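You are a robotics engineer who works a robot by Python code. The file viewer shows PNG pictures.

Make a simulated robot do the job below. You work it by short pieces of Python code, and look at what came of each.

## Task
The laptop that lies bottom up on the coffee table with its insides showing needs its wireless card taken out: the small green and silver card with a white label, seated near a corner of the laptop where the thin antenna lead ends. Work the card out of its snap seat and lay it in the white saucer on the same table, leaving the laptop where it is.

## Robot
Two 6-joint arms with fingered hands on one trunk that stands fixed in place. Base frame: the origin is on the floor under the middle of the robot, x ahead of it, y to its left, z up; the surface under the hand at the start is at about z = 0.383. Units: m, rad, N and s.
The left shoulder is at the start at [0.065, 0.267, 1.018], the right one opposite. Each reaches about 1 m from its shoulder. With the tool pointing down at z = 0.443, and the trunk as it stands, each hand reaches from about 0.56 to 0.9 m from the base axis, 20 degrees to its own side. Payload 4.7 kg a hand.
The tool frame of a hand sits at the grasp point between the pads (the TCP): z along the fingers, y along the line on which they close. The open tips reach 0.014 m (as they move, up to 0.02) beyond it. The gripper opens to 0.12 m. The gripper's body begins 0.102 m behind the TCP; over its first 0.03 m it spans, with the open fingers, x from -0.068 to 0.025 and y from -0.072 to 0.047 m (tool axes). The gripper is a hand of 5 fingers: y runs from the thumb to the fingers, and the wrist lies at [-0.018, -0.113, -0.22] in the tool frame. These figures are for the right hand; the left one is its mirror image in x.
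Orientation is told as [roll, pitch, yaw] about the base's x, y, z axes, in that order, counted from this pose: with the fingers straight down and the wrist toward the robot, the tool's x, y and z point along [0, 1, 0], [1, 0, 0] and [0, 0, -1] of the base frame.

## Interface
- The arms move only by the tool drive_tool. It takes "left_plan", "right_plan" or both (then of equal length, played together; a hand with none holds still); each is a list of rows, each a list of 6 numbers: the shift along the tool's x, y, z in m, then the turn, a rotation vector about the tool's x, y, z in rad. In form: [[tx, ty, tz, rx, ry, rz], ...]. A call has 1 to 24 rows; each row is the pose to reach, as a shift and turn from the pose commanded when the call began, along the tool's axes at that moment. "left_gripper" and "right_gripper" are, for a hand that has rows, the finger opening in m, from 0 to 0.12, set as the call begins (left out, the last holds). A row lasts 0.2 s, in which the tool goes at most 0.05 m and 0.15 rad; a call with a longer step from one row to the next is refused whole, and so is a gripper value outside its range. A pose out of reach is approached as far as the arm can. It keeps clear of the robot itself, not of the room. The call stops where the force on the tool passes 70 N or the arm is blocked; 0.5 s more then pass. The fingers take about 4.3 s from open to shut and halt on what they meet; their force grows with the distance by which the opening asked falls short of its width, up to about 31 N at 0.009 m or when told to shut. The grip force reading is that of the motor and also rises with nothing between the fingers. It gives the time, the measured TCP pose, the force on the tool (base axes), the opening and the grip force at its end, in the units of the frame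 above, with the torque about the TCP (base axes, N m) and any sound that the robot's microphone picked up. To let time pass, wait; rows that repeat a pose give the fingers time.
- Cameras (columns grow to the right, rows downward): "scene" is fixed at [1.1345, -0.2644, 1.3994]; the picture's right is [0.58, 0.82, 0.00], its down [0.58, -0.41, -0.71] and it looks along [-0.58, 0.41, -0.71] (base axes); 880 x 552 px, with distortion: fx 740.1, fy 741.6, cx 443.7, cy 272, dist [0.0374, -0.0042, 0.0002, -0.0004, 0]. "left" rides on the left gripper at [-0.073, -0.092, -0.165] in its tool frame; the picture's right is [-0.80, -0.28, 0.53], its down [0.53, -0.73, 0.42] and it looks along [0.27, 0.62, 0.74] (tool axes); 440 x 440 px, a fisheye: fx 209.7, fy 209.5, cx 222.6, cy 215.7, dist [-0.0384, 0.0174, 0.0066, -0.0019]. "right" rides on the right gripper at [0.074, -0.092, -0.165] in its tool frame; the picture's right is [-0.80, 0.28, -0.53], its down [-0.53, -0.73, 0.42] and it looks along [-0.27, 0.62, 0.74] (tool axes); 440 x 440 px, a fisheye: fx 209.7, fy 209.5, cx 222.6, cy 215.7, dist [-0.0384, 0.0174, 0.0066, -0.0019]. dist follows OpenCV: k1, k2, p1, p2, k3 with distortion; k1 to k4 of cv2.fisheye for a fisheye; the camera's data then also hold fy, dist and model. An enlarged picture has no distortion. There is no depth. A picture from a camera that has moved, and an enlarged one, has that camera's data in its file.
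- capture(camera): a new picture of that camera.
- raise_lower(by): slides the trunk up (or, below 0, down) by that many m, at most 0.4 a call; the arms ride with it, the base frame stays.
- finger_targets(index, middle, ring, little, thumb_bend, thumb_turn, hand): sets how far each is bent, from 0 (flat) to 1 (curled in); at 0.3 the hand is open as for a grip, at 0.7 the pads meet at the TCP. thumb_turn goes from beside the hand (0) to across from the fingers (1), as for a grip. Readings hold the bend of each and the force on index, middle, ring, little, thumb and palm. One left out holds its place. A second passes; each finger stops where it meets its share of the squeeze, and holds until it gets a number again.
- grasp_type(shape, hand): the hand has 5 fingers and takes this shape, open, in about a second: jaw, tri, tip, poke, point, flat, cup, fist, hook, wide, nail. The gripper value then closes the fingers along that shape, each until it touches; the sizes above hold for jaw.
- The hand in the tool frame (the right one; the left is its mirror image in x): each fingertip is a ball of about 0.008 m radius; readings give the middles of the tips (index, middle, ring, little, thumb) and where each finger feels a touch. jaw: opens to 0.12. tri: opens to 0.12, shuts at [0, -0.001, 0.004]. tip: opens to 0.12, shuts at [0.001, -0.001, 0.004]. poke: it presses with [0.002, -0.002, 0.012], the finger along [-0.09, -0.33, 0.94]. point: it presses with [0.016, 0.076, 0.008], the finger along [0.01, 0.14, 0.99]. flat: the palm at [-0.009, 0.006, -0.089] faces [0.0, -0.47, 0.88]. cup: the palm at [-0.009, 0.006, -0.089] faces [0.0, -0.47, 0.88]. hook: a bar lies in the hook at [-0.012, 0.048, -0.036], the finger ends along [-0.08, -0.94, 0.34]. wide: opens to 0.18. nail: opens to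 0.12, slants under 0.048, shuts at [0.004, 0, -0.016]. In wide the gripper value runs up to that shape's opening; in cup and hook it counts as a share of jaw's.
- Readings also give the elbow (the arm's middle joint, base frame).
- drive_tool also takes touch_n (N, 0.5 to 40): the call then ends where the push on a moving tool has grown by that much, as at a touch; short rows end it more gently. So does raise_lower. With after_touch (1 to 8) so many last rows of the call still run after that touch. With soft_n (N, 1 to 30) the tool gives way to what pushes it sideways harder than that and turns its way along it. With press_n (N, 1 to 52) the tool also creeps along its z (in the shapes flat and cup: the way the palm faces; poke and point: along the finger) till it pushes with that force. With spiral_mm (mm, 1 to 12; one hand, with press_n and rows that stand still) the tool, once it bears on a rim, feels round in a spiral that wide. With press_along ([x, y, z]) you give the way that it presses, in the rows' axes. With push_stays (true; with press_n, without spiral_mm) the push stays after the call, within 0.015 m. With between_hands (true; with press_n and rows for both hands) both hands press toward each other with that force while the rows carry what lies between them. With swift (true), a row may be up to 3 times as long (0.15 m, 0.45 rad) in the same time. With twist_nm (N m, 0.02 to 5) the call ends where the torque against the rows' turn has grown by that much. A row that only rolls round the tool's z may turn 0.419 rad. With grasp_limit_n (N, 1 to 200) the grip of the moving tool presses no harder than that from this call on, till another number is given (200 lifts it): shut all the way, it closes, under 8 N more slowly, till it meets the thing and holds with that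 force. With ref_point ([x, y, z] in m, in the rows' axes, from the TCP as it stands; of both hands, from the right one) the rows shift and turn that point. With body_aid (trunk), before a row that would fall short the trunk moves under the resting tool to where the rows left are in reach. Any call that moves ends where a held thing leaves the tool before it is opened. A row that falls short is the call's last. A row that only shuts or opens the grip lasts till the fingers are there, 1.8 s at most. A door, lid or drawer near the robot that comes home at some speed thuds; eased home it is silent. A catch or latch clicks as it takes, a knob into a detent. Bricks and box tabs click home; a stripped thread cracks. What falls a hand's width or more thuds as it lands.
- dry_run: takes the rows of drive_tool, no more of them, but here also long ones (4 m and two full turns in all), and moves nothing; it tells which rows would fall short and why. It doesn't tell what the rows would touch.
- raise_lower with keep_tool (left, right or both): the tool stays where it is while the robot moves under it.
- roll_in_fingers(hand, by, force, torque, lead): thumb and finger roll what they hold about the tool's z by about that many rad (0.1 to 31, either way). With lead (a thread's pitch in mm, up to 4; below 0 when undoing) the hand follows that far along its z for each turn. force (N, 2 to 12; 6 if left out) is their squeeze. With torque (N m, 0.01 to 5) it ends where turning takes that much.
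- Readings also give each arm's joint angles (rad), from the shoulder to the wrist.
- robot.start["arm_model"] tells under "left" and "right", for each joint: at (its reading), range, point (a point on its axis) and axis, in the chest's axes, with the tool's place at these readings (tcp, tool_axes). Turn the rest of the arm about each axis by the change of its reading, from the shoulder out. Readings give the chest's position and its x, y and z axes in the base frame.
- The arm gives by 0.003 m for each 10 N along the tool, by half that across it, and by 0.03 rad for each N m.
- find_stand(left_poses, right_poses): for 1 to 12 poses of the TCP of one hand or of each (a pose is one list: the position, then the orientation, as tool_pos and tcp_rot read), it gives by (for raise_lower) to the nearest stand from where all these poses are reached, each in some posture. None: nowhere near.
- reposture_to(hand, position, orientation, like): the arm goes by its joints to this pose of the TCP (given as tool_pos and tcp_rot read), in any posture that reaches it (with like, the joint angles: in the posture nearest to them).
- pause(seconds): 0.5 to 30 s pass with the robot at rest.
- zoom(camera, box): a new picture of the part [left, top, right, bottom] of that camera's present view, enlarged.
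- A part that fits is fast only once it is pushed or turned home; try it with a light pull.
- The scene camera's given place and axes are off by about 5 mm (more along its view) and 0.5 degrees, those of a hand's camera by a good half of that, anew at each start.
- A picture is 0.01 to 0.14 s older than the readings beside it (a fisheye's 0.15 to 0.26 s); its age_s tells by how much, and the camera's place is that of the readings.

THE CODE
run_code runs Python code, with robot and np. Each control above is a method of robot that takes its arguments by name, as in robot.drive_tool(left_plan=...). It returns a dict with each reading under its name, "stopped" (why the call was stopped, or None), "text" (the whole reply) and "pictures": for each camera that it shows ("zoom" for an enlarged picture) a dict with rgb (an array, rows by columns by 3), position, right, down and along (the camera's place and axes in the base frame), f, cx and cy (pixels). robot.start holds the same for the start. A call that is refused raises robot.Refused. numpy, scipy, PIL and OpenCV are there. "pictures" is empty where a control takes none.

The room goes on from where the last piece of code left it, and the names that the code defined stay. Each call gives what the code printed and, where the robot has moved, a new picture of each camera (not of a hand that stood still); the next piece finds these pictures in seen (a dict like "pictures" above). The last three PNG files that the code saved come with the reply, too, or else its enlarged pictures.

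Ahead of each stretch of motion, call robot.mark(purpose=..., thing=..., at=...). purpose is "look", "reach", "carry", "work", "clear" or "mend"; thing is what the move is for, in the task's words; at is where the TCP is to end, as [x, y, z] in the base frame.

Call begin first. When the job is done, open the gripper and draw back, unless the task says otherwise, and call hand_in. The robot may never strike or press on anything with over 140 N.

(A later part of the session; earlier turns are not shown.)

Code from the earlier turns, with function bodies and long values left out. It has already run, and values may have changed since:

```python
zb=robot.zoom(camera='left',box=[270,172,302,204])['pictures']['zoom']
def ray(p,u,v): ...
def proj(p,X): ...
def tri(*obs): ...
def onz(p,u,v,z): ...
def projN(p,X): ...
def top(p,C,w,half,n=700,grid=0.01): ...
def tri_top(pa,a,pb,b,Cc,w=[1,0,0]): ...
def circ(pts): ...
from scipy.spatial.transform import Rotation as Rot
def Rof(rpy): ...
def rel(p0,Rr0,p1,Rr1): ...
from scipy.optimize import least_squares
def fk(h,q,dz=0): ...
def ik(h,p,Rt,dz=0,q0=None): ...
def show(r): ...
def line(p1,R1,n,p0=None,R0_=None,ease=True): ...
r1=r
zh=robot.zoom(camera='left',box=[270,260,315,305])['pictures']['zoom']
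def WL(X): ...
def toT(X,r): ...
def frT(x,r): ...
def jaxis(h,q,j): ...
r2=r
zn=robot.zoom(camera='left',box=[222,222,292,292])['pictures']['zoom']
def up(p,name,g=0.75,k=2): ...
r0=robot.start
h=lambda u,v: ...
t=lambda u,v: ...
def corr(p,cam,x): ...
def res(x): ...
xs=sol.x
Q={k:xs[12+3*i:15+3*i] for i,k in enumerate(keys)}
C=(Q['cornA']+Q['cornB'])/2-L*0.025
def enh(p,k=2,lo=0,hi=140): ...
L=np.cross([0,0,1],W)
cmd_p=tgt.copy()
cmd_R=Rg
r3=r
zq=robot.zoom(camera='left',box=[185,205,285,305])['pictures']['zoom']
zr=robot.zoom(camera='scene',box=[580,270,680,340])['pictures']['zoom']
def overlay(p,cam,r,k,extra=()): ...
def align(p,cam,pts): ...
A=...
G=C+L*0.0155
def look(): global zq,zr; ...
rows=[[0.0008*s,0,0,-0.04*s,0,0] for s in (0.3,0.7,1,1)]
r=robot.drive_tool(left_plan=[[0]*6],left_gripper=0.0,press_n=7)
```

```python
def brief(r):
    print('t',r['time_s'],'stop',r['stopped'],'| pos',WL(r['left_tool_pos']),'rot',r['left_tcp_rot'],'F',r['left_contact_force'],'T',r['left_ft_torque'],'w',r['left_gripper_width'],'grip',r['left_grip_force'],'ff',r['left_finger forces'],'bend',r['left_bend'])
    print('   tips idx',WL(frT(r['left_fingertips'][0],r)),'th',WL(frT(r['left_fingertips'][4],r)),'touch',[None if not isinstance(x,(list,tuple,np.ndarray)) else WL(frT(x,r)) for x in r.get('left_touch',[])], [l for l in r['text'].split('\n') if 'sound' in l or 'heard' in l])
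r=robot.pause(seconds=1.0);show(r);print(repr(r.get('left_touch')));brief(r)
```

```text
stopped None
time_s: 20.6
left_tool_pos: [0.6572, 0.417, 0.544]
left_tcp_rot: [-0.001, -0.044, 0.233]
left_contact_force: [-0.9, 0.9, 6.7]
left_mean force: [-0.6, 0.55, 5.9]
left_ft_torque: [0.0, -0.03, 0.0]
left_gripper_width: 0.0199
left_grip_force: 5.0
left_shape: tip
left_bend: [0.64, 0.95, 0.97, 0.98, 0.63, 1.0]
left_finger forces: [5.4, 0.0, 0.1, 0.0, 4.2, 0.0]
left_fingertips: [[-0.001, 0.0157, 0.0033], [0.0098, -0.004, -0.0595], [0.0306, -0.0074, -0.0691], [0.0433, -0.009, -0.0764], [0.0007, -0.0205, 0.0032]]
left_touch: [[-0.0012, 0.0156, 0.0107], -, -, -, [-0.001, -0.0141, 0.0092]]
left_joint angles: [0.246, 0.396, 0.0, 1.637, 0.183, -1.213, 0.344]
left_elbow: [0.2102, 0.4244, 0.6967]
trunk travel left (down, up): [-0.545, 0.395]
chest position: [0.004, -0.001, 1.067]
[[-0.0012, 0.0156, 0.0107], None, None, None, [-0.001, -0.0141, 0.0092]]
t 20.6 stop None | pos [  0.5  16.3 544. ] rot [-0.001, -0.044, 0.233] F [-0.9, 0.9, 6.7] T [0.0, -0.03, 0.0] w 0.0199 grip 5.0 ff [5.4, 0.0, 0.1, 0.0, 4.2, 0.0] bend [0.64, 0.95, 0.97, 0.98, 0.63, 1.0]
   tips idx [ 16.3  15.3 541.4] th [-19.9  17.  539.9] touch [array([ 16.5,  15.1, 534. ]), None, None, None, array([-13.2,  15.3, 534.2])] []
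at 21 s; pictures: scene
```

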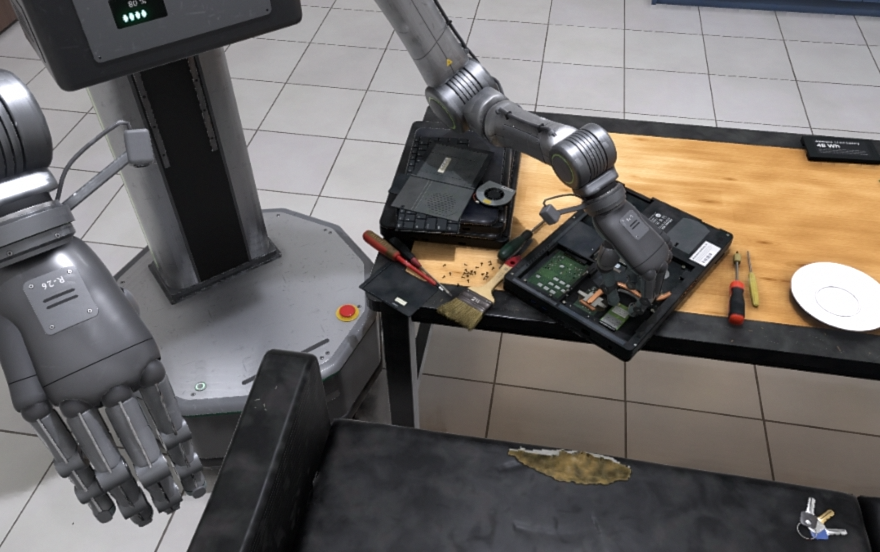

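```python
robot.mark(purpose='work',thing='wireless card',at=[G[0],G[1],0.548])
rows=[[0,0,-d,0,0,0] for d in (0.001,0.002,0.0027,0.0034,0.0034,0.0034)]
r=robot.drive_tool(left_plan=rows);brief(r);print(r.get('left_mean force'))
look()
```

```text
t 21.8 stop None | pos [ -0.4  16.8 544.6] rot [0.002, -0.04, 0.234] F [1.3, 0.9, 2.9] T [-0.02, -0.02, 0.01] w 0.0191 grip 5.1 ff [2.6, 0.1, 0.0, 0.0, 2.6, 0.0] bend [0.66, 0.95, 0.97, 0.98, 0.63, 1.0]
   tips idx [ 14.3  15.3 541.4] th [-14.6  15.9 541.9] touch [array([ 15.1,  16. , 532.4]), None, None, None, array([-16.1,  16.1, 534.3])] []
[0.6, 0.49, 3.48]
[-14.6  15.9 541.9]
[ 14.3  15.3 541.4]
at 22 s; pictures: scene, a.png, b.png
```

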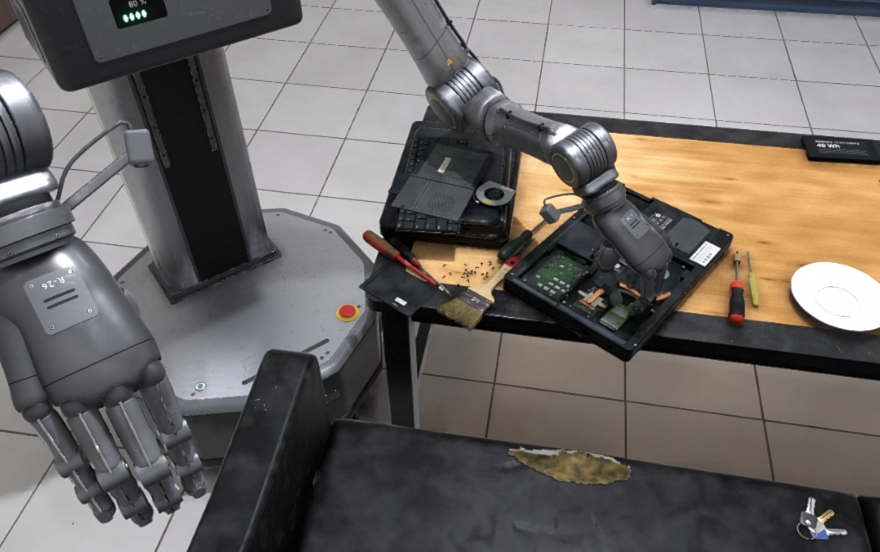

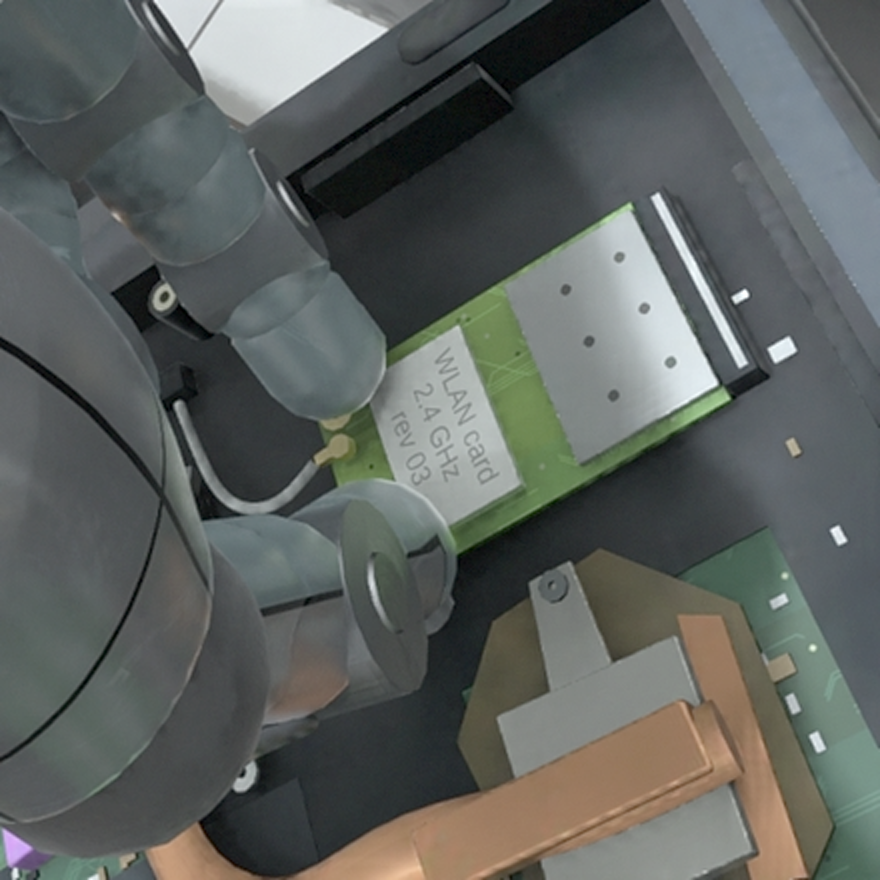

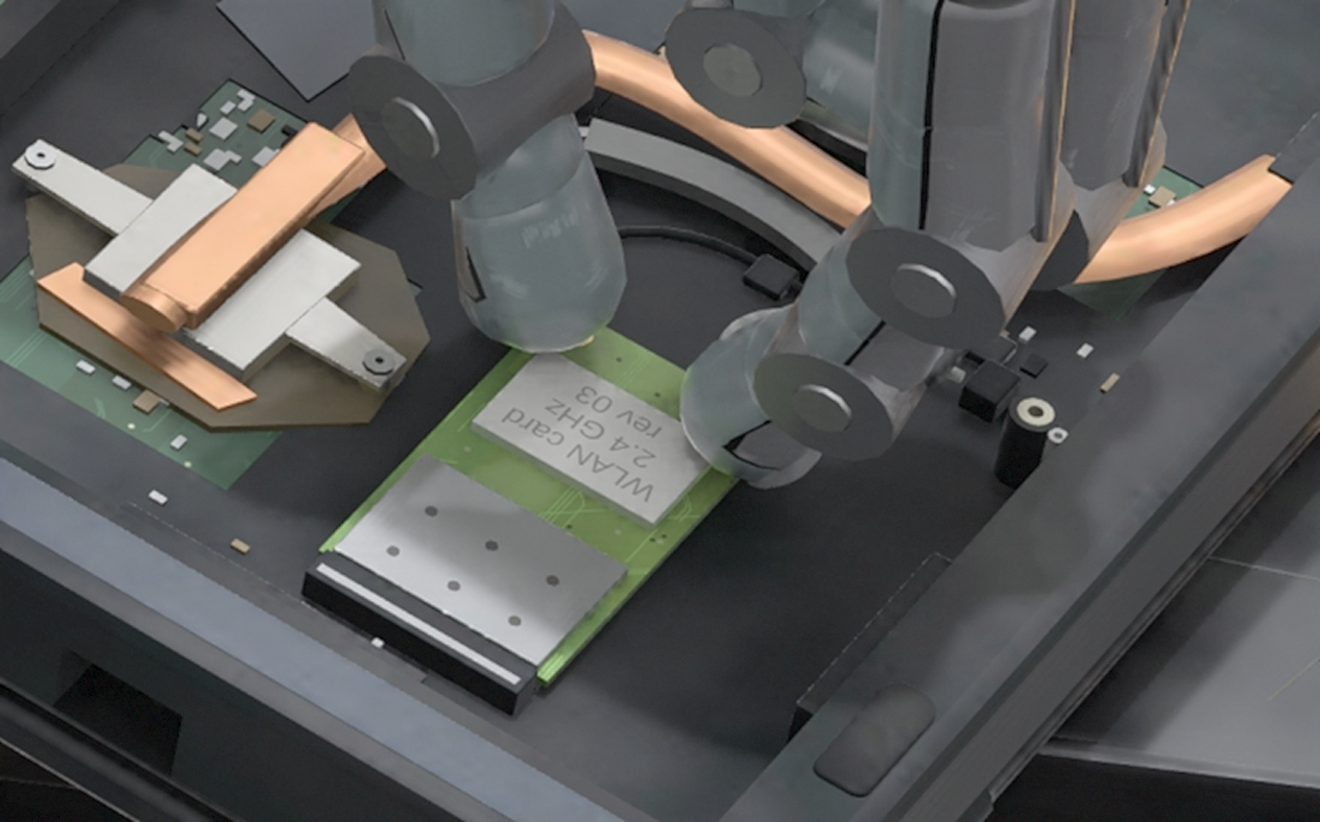

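```python
r=robot.drive_tool(left_plan=[[0]*6]*4,left_gripper=0.0,grasp_limit_n=20,press_n=4);brief(r);print(r.get('left_mean force'))
look()
```

```text
t 23.0 stop None | pos [ -0.3  16.9 544.6] rot [0.001, -0.043, 0.234] F [1.9, 0.1, 3.9] T [-0.01, -0.04, 0.03] w 0.019 grip 4.7 ff [3.1, 0.0, 0.1, 0.1, 2.9, 0.0] bend [0.66, 0.95, 0.97, 0.98, 0.63, 1.0]
   tips idx [ 14.5  15.4 541.4] th [-14.5  16.  541.9] touch [array([ 14.3,  16.5, 533. ]), None, None, None, array([-14.7,  14.8, 534.4])] []
[1.29, 0.1, 3.12]
[-14.5  16.  541.9]
[ 14.5  15.4 541.4]
at 23 s; pictures: scene, a.png, b.png
```

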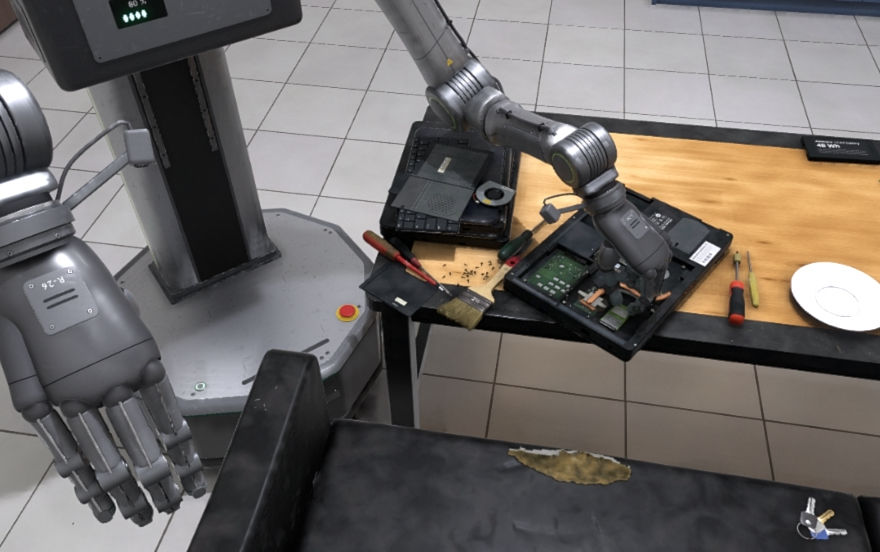

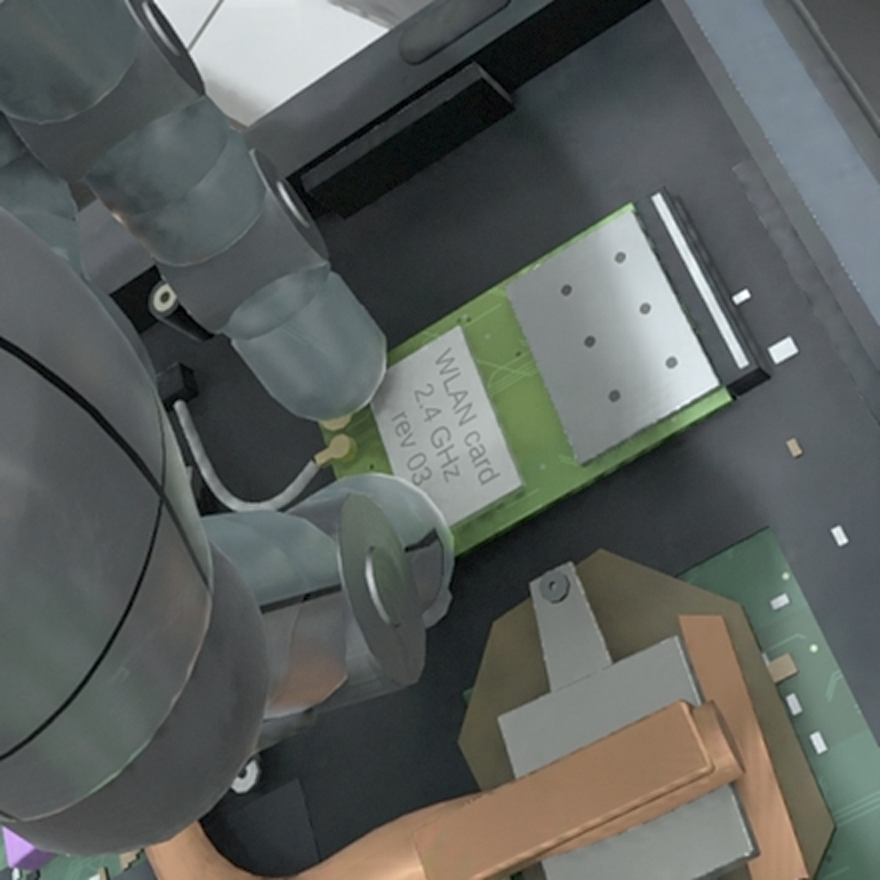

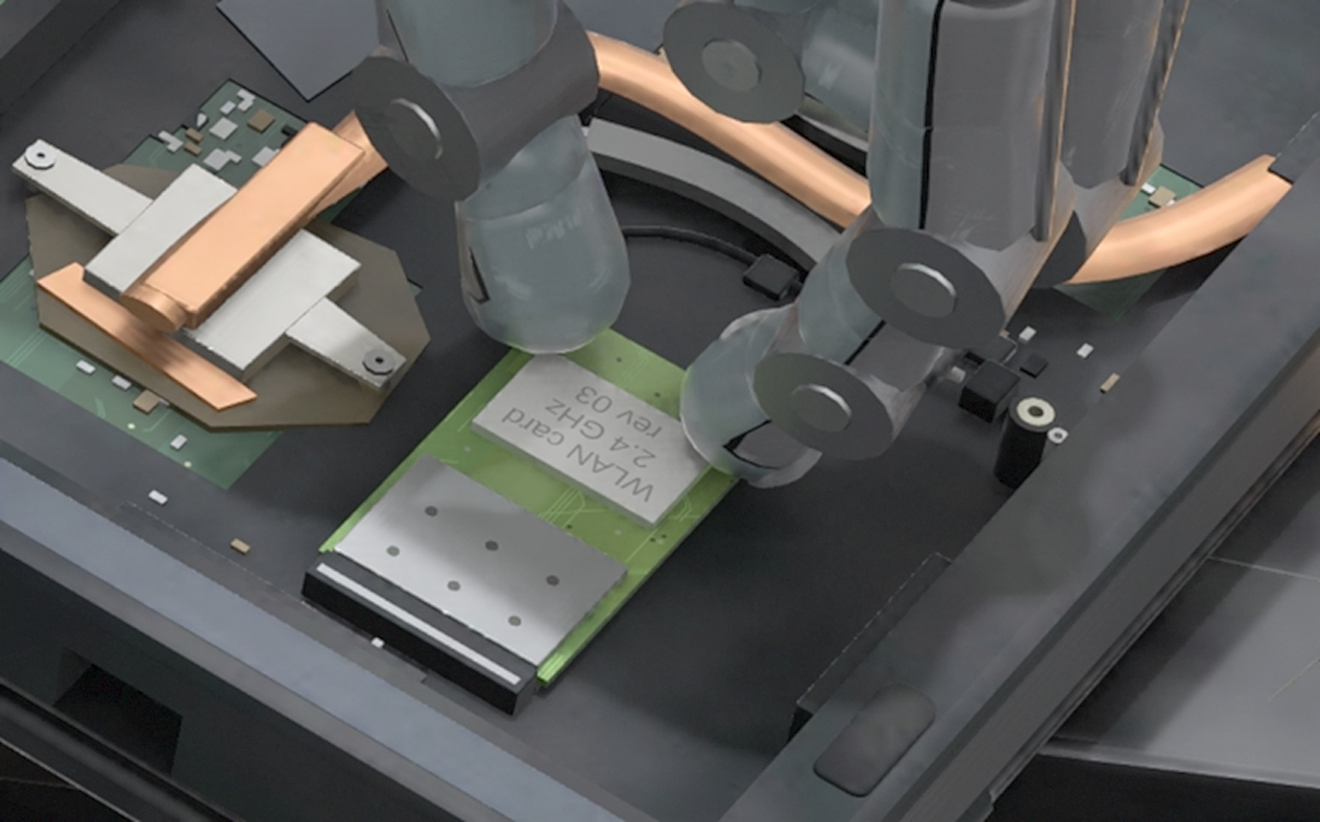

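```python
r=robot.finger_targets(index=0.72,thumb_bend=0.72,hand='left');brief(r);print(r['left_fingertips'],r.get('left_touch'))
look()
```

```text
t 23.9 stop None | pos [ -0.3  17.7 546.6] rot [0.003, -0.04, 0.236] F [0.8, 1.1, 8.7] T [-0.03, 0.08, 0.04] w 0.0114 grip 6.5 ff [4.3, 0.1, 0.0, 0.0, 8.0, 0.0] bend [0.66, 0.95, 0.97, 0.98, 0.7, 1.0]
   tips idx [ 12.7  14.9 542.2] th [-13.   17.4 541.3] touch [array([ 15.3,  16. , 533.3]), None, None, None, array([-13.2,  16.8, 533.5])] []
[[-0.0029, 0.0128, 0.0049], [0.0095, -0.0036, -0.0598], [0.0293, -0.0077, -0.0699], [0.0438, -0.009, -0.0764], [-0.0003, -0.0129, 0.0048]] [[-0.0018, 0.0151, 0.0139], None, None, None, [-0.0009, -0.0134, 0.0126]]
[-13.   17.4 541.3]
[ 12.7  14.9 542.2]
at 24 s; pictures: scene, left, a.png, b.png
```

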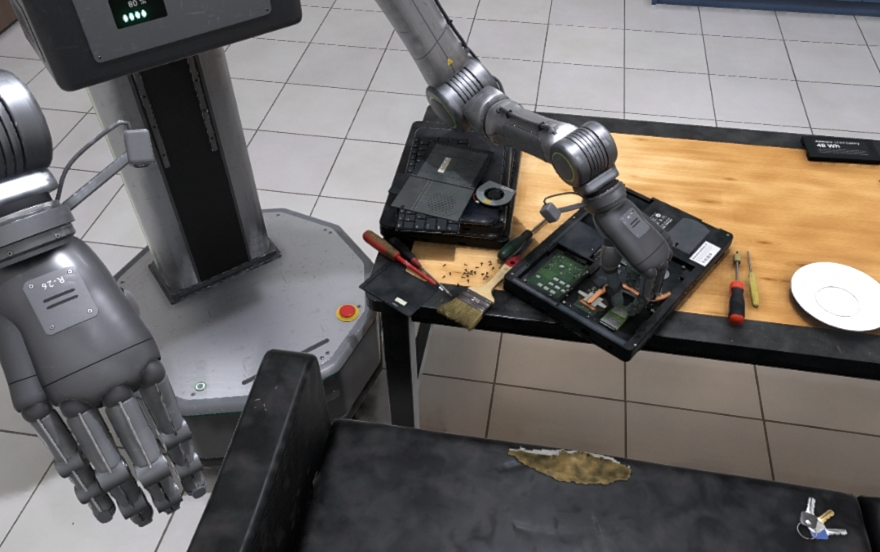

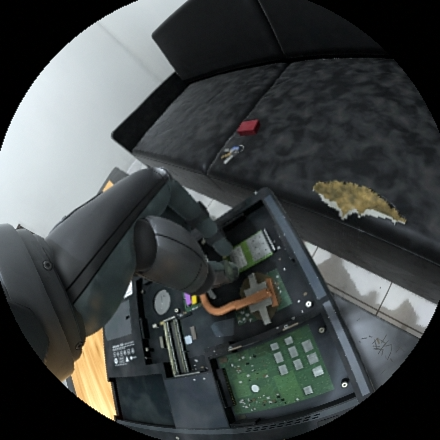

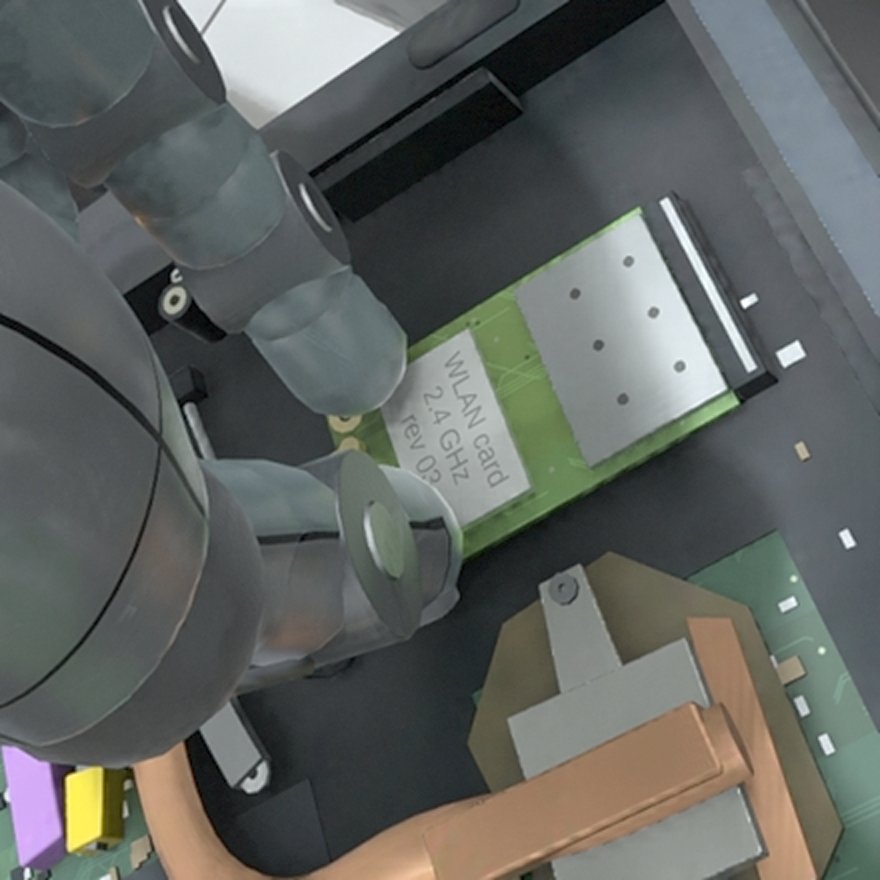

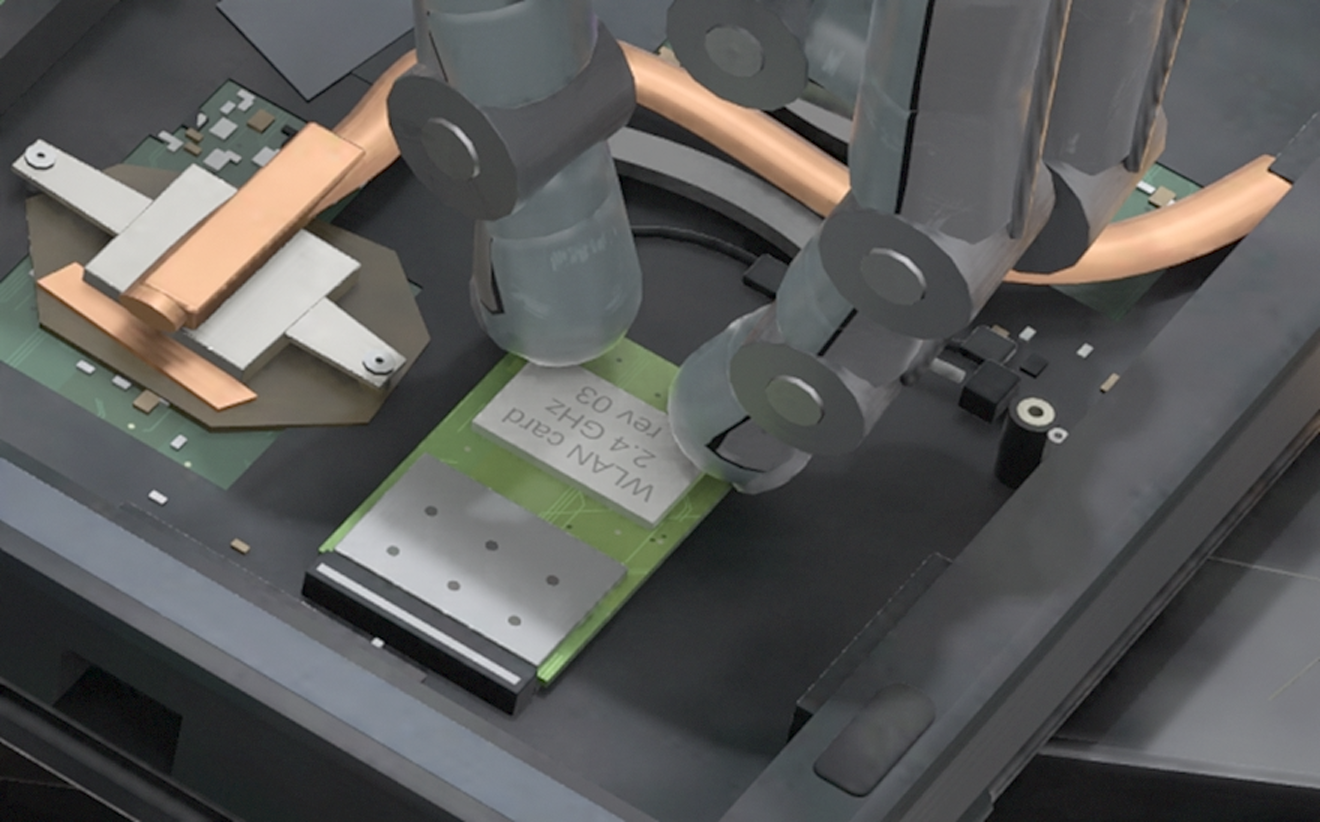

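```python
r=robot.finger_targets(index=0.75,thumb_bend=0.79,hand='left');brief(r);print(r['left_fingertips'],r.get('left_touch'))
look()
```

```text
t 24.8 stop None | pos [ -1.7  19.  547. ] rot [0.004, -0.039, 0.24] F [-6.3, 3.9, 10.3] T [0.04, 0.15, 0.13] w 0.0099 grip 15.2 ff [12.4, 0.0, 0.0, 0.1, 18.0, 0.1] bend [0.64, 0.95, 0.97, 0.98, 0.7, 1.0]
   tips idx [ 13.4  12.5 542.1] th [-11.5  16.5 543.1] touch [array([ 15.4,  10.9, 532.9]), None, None, None, array([-14.3,  16.8, 533. ])] []
[[-0.0066, 0.0149, 0.0055], [0.0095, -0.0036, -0.0598], [0.0293, -0.0077, -0.0699], [0.0438, -0.009, -0.0764], [-0.0024, -0.0099, 0.0035]] [[-0.0082, 0.0165, 0.0147], None, None, None, [-0.0022, -0.0131, 0.0135]]
[-11.5  16.5 543.1]
[ 13.4  12.5 542.1]
at 25 s; pictures: scene, a.png, b.png
```

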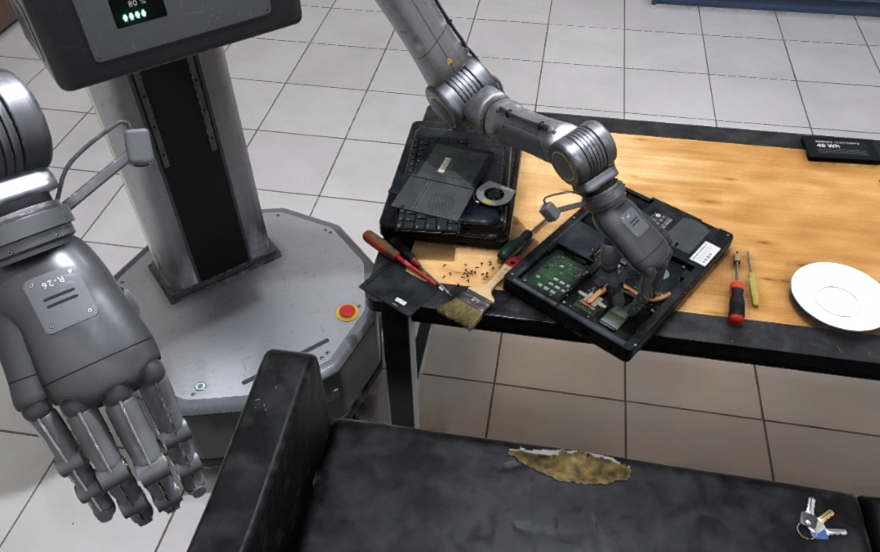

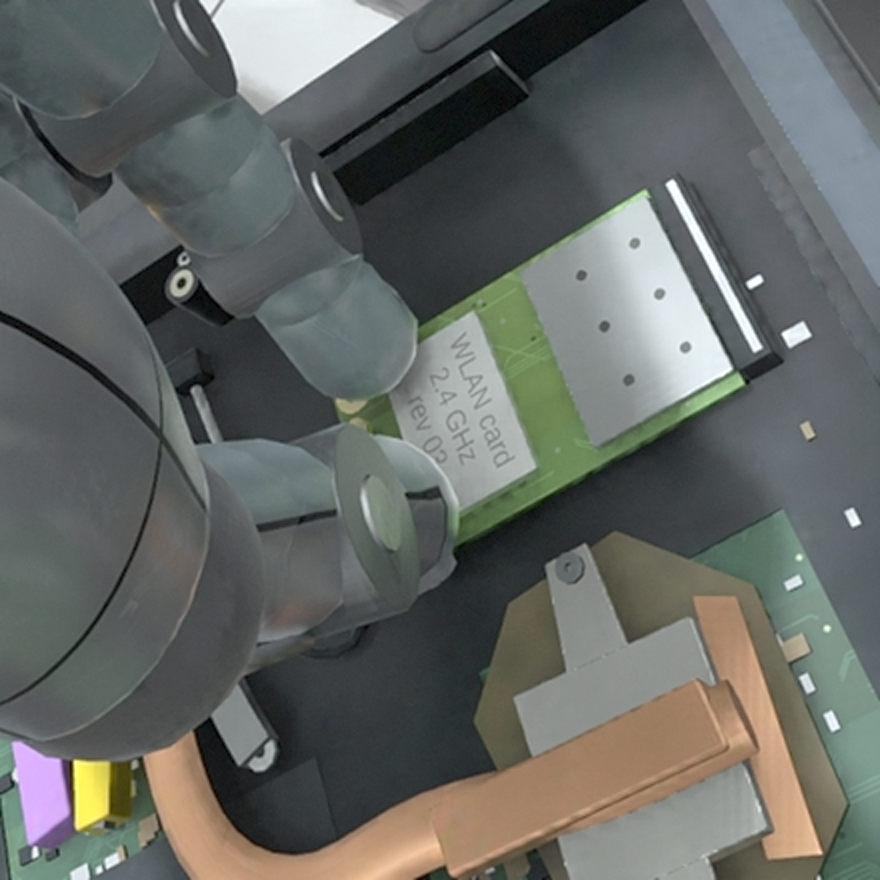

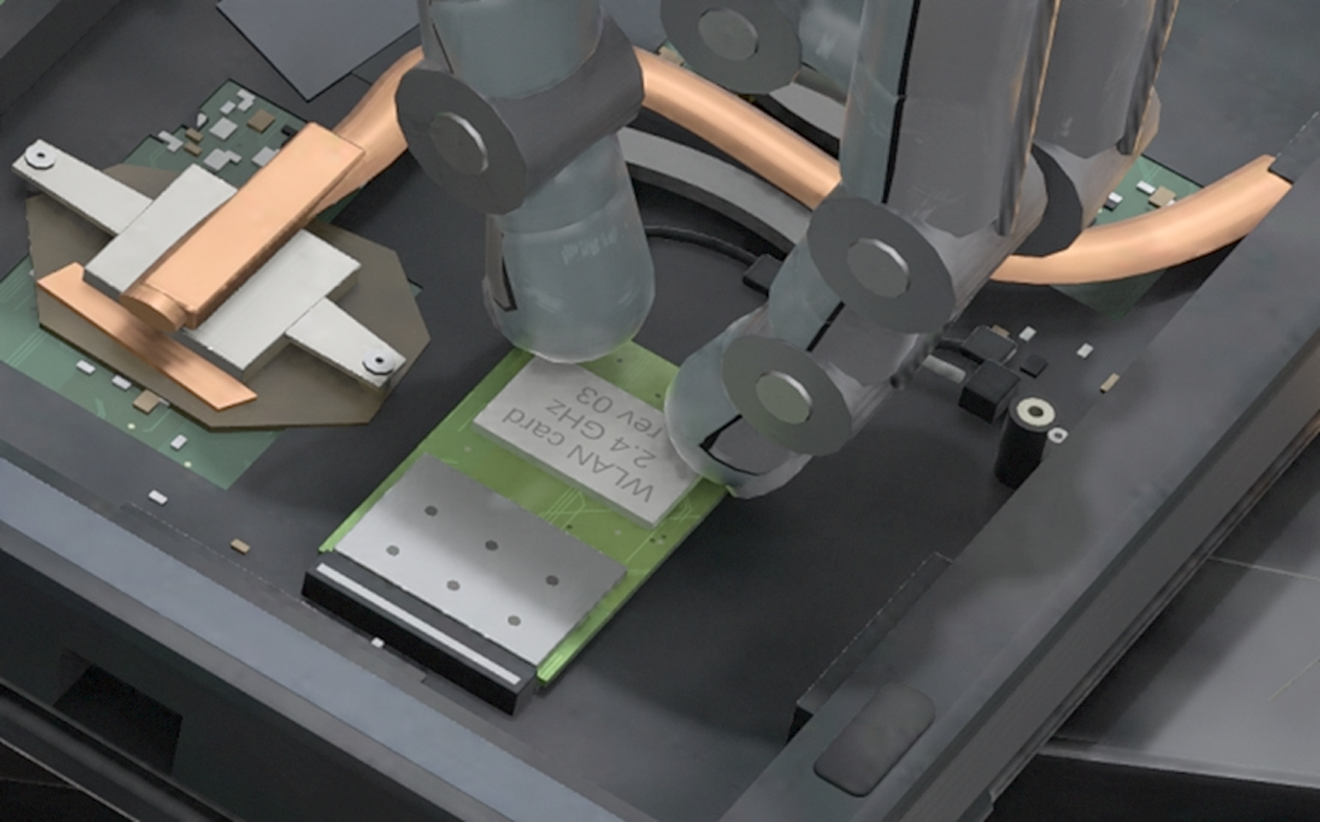

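```python
robot.mark(purpose='work',thing='wireless card',at=[G[0],G[1],0.552])
rows=[[0.001*s,-0.001*s,-0.004*s,0,0,0] for s in (0.25,0.5,0.75,1,1,1)]
r=robot.drive_tool(left_plan=rows);brief(r);print(r.get('left_mean force'),r['left_fingertips'])
look()
```

```text
t 26.1 stop None | pos [ -2.1  19.4 547.1] rot [0.004, -0.039, 0.24] F [-1.6, 0.7, 0.8] T [0.03, 0.0, 0.09] w 0.0099 grip 12.4 ff [13.0, 0.0, 0.0, 0.0, 12.7, 0.0] bend [0.64, 0.95, 0.97, 0.98, 0.7, 1.0]
   tips idx [ 13.1  12.9 542.2] th [-11.2  16.8 542.6] touch [array([ 16. ,  10. , 532.9]), None, None, None, array([-15. ,  15.5, 532.2])] []
[-2.32, 1.49, 1.97] [[-0.0066, 0.0149, 0.0055], [0.0095, -0.0036, -0.0598], [0.0293, -0.0077, -0.0699], [0.0438, -0.009, -0.0764], [-0.0025, -0.0093, 0.0041]]
[-11.2  16.8 542.6]
[ 13.1  12.9 542.2]
at 26 s; pictures: scene, a.png, b.png
```

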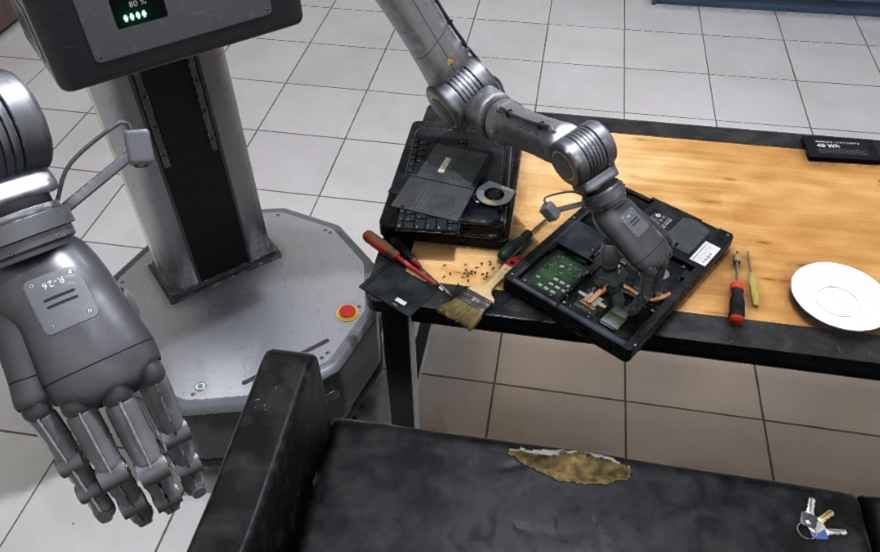

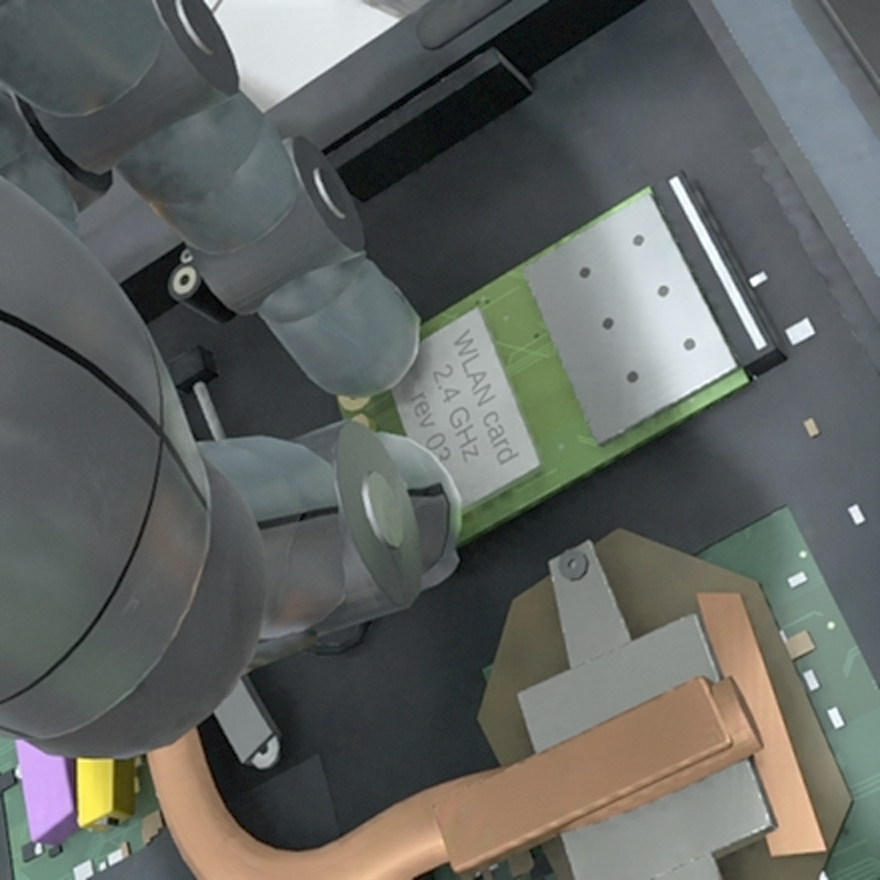

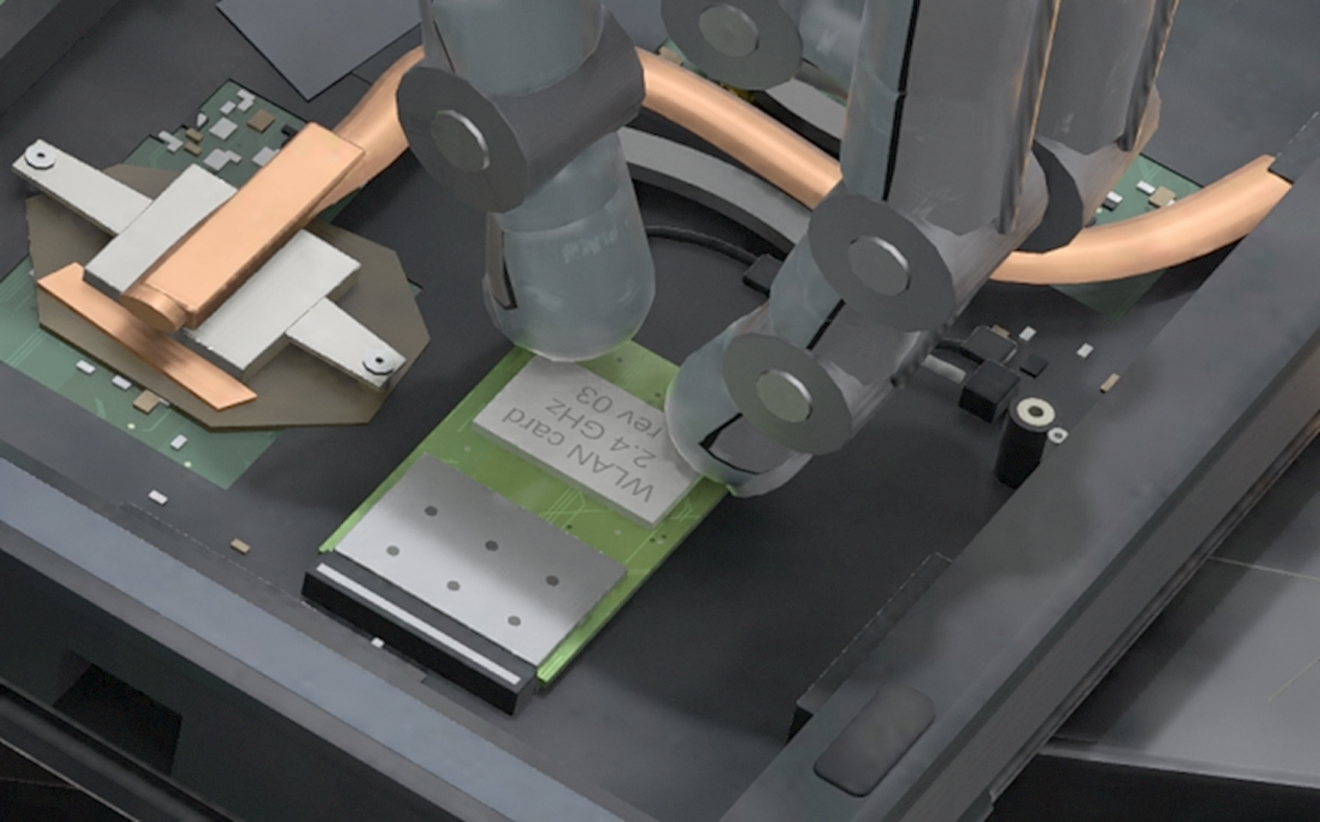

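```python
rows=[[0.0004*s,-0.0005*s,-0.0035*s,0,0,0] for s in (0.25,0.5,0.75,1,1)]
r=robot.drive_tool(left_plan=rows);brief(r);print(r.get('left_mean force'),r['left_fingertips'])
look()
```

```text
t 27.3 stop None | pos [ -3.   19.4 550. ] rot [0.003, -0.041, 0.236] F [-0.5, 2.3, -0.5] T [0.03, 0.0, 0.05] w 0.01 grip 10.9 ff [11.9, 0.1, 0.0, 0.1, 11.3, 0.0] bend [0.63, 0.95, 0.97, 0.98, 0.71, 1.0]
   tips idx [ 14.3  13.4 545.5] th [-10.8  18.9 547. ] touch [array([ 16.9,  14. , 535.2]), None, None, None, array([-13.2,  16.2, 535.4])] ['heard: pop']
None [[-0.006, 0.0171, 0.0052], [0.0095, -0.0036, -0.0598], [0.0293, -0.0077, -0.0699], [0.0438, -0.009, -0.0764], [-0.0005, -0.0079, 0.0027]]
[-10.8  18.9 547. ]
[ 14.3  13.4 545.5]
at 27 s; pictures: scene, left, a.png, b.png
```

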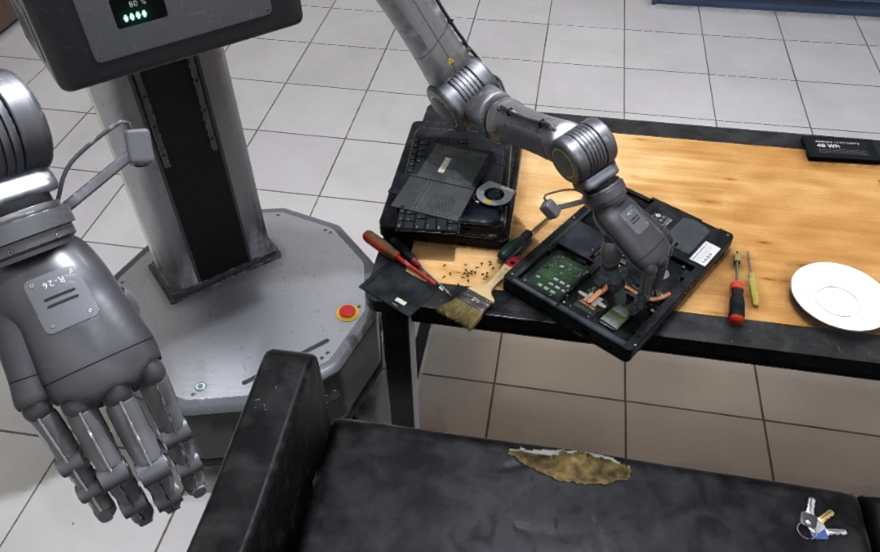

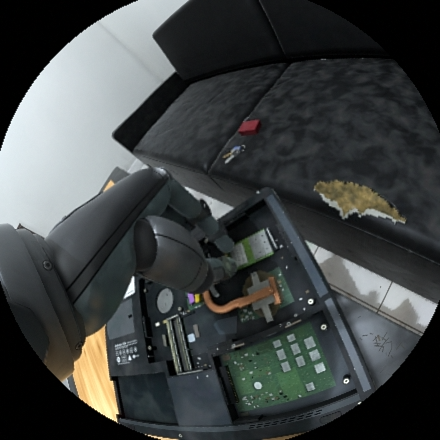

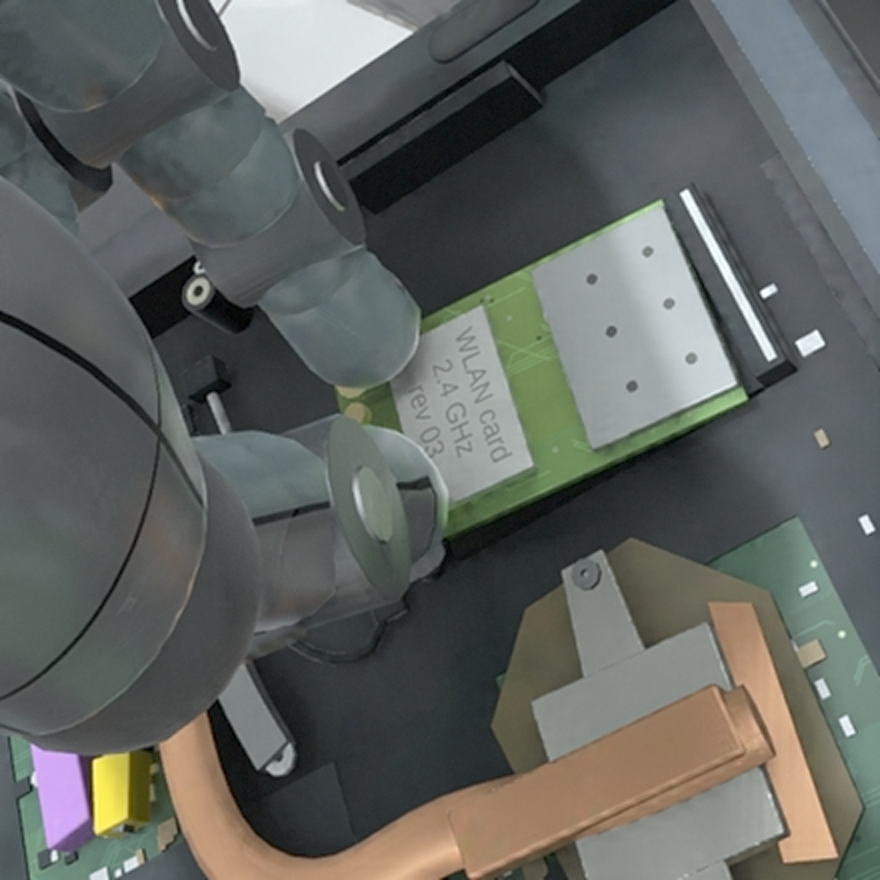

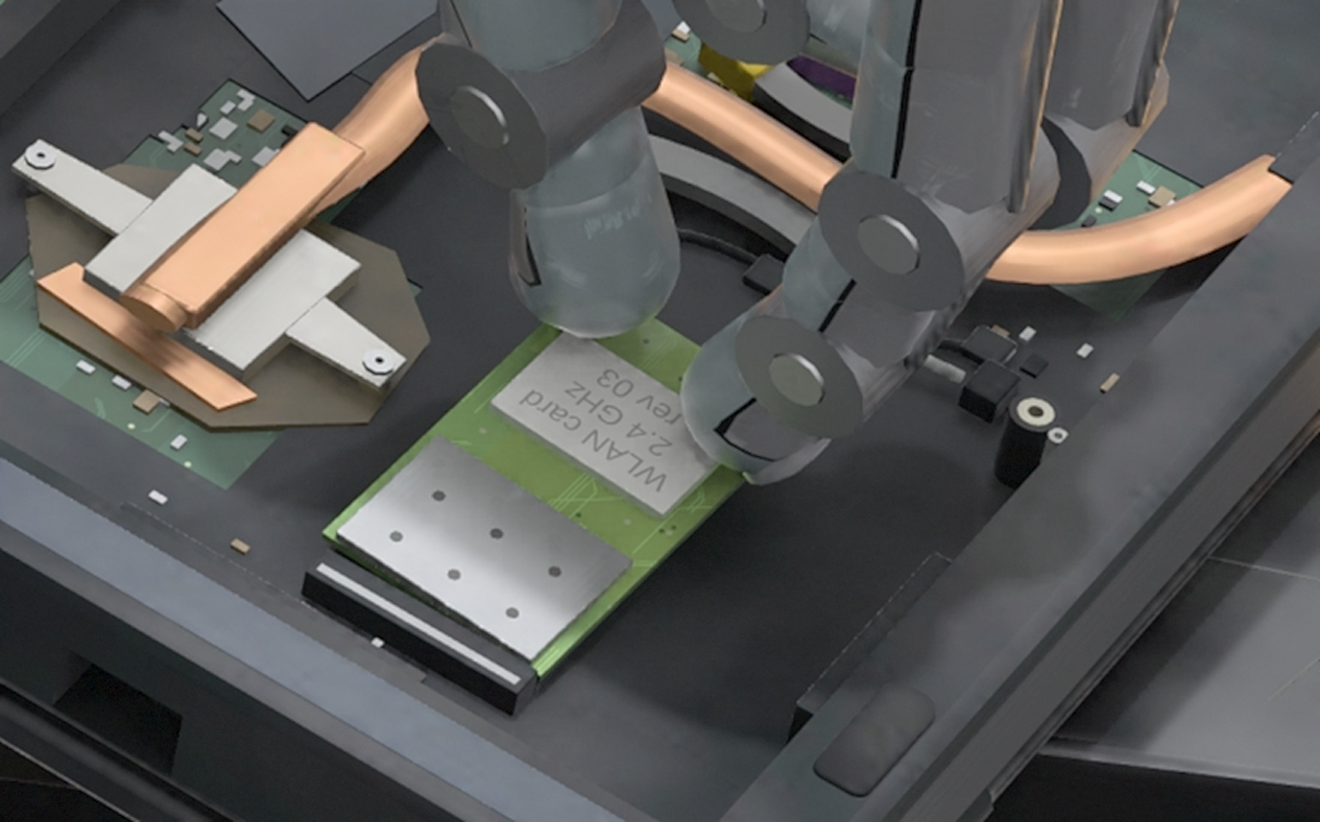

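```python
p=np.array(r['left_tool_pos'])
robot.mark(purpose='carry',thing='wireless card',at=list(p+L*0.003+[0,0,0.025]))
rows=[[x,0,-z,0,0,0] for x,z in ((0.001,0.0005),(0.002,0.002),(0.003,0.005),(0.003,0.010),(0.003,0.016),(0.003,0.022),(0.003,0.025))]
r=robot.drive_tool(left_plan=rows);brief(r);print(r['left_fingertips'])
look()
```

```text
t 29.1 stop None | pos [ -4.4  20.3 574.9] rot [0.001, -0.041, 0.234] F [-0.1, 0.5, 0.6] T [-0.01, 0.0, 0.0] w 0.0103 grip 11.3 ff [12.0, 0.0, 0.1, 0.0, 10.8, 0.0] bend [0.63, 0.95, 0.97, 0.98, 0.71, 1.0]
   tips idx [ 12.9  14.3 570.4] th [-12.1  19.5 571.4] touch [array([ 15.4,  14. , 560.7]), None, None, None, array([-15.1,  17.6, 560.3])] []
[[-0.006, 0.0171, 0.0052], [0.0095, -0.0036, -0.0598], [0.0293, -0.0077, -0.0699], [0.0438, -0.009, -0.0764], [-0.0008, -0.0078, 0.0032]]
[-12.1  19.5 571.4]
[ 12.9  14.3 570.4]
at 29 s; pictures: scene, left, a.png, b.png
```

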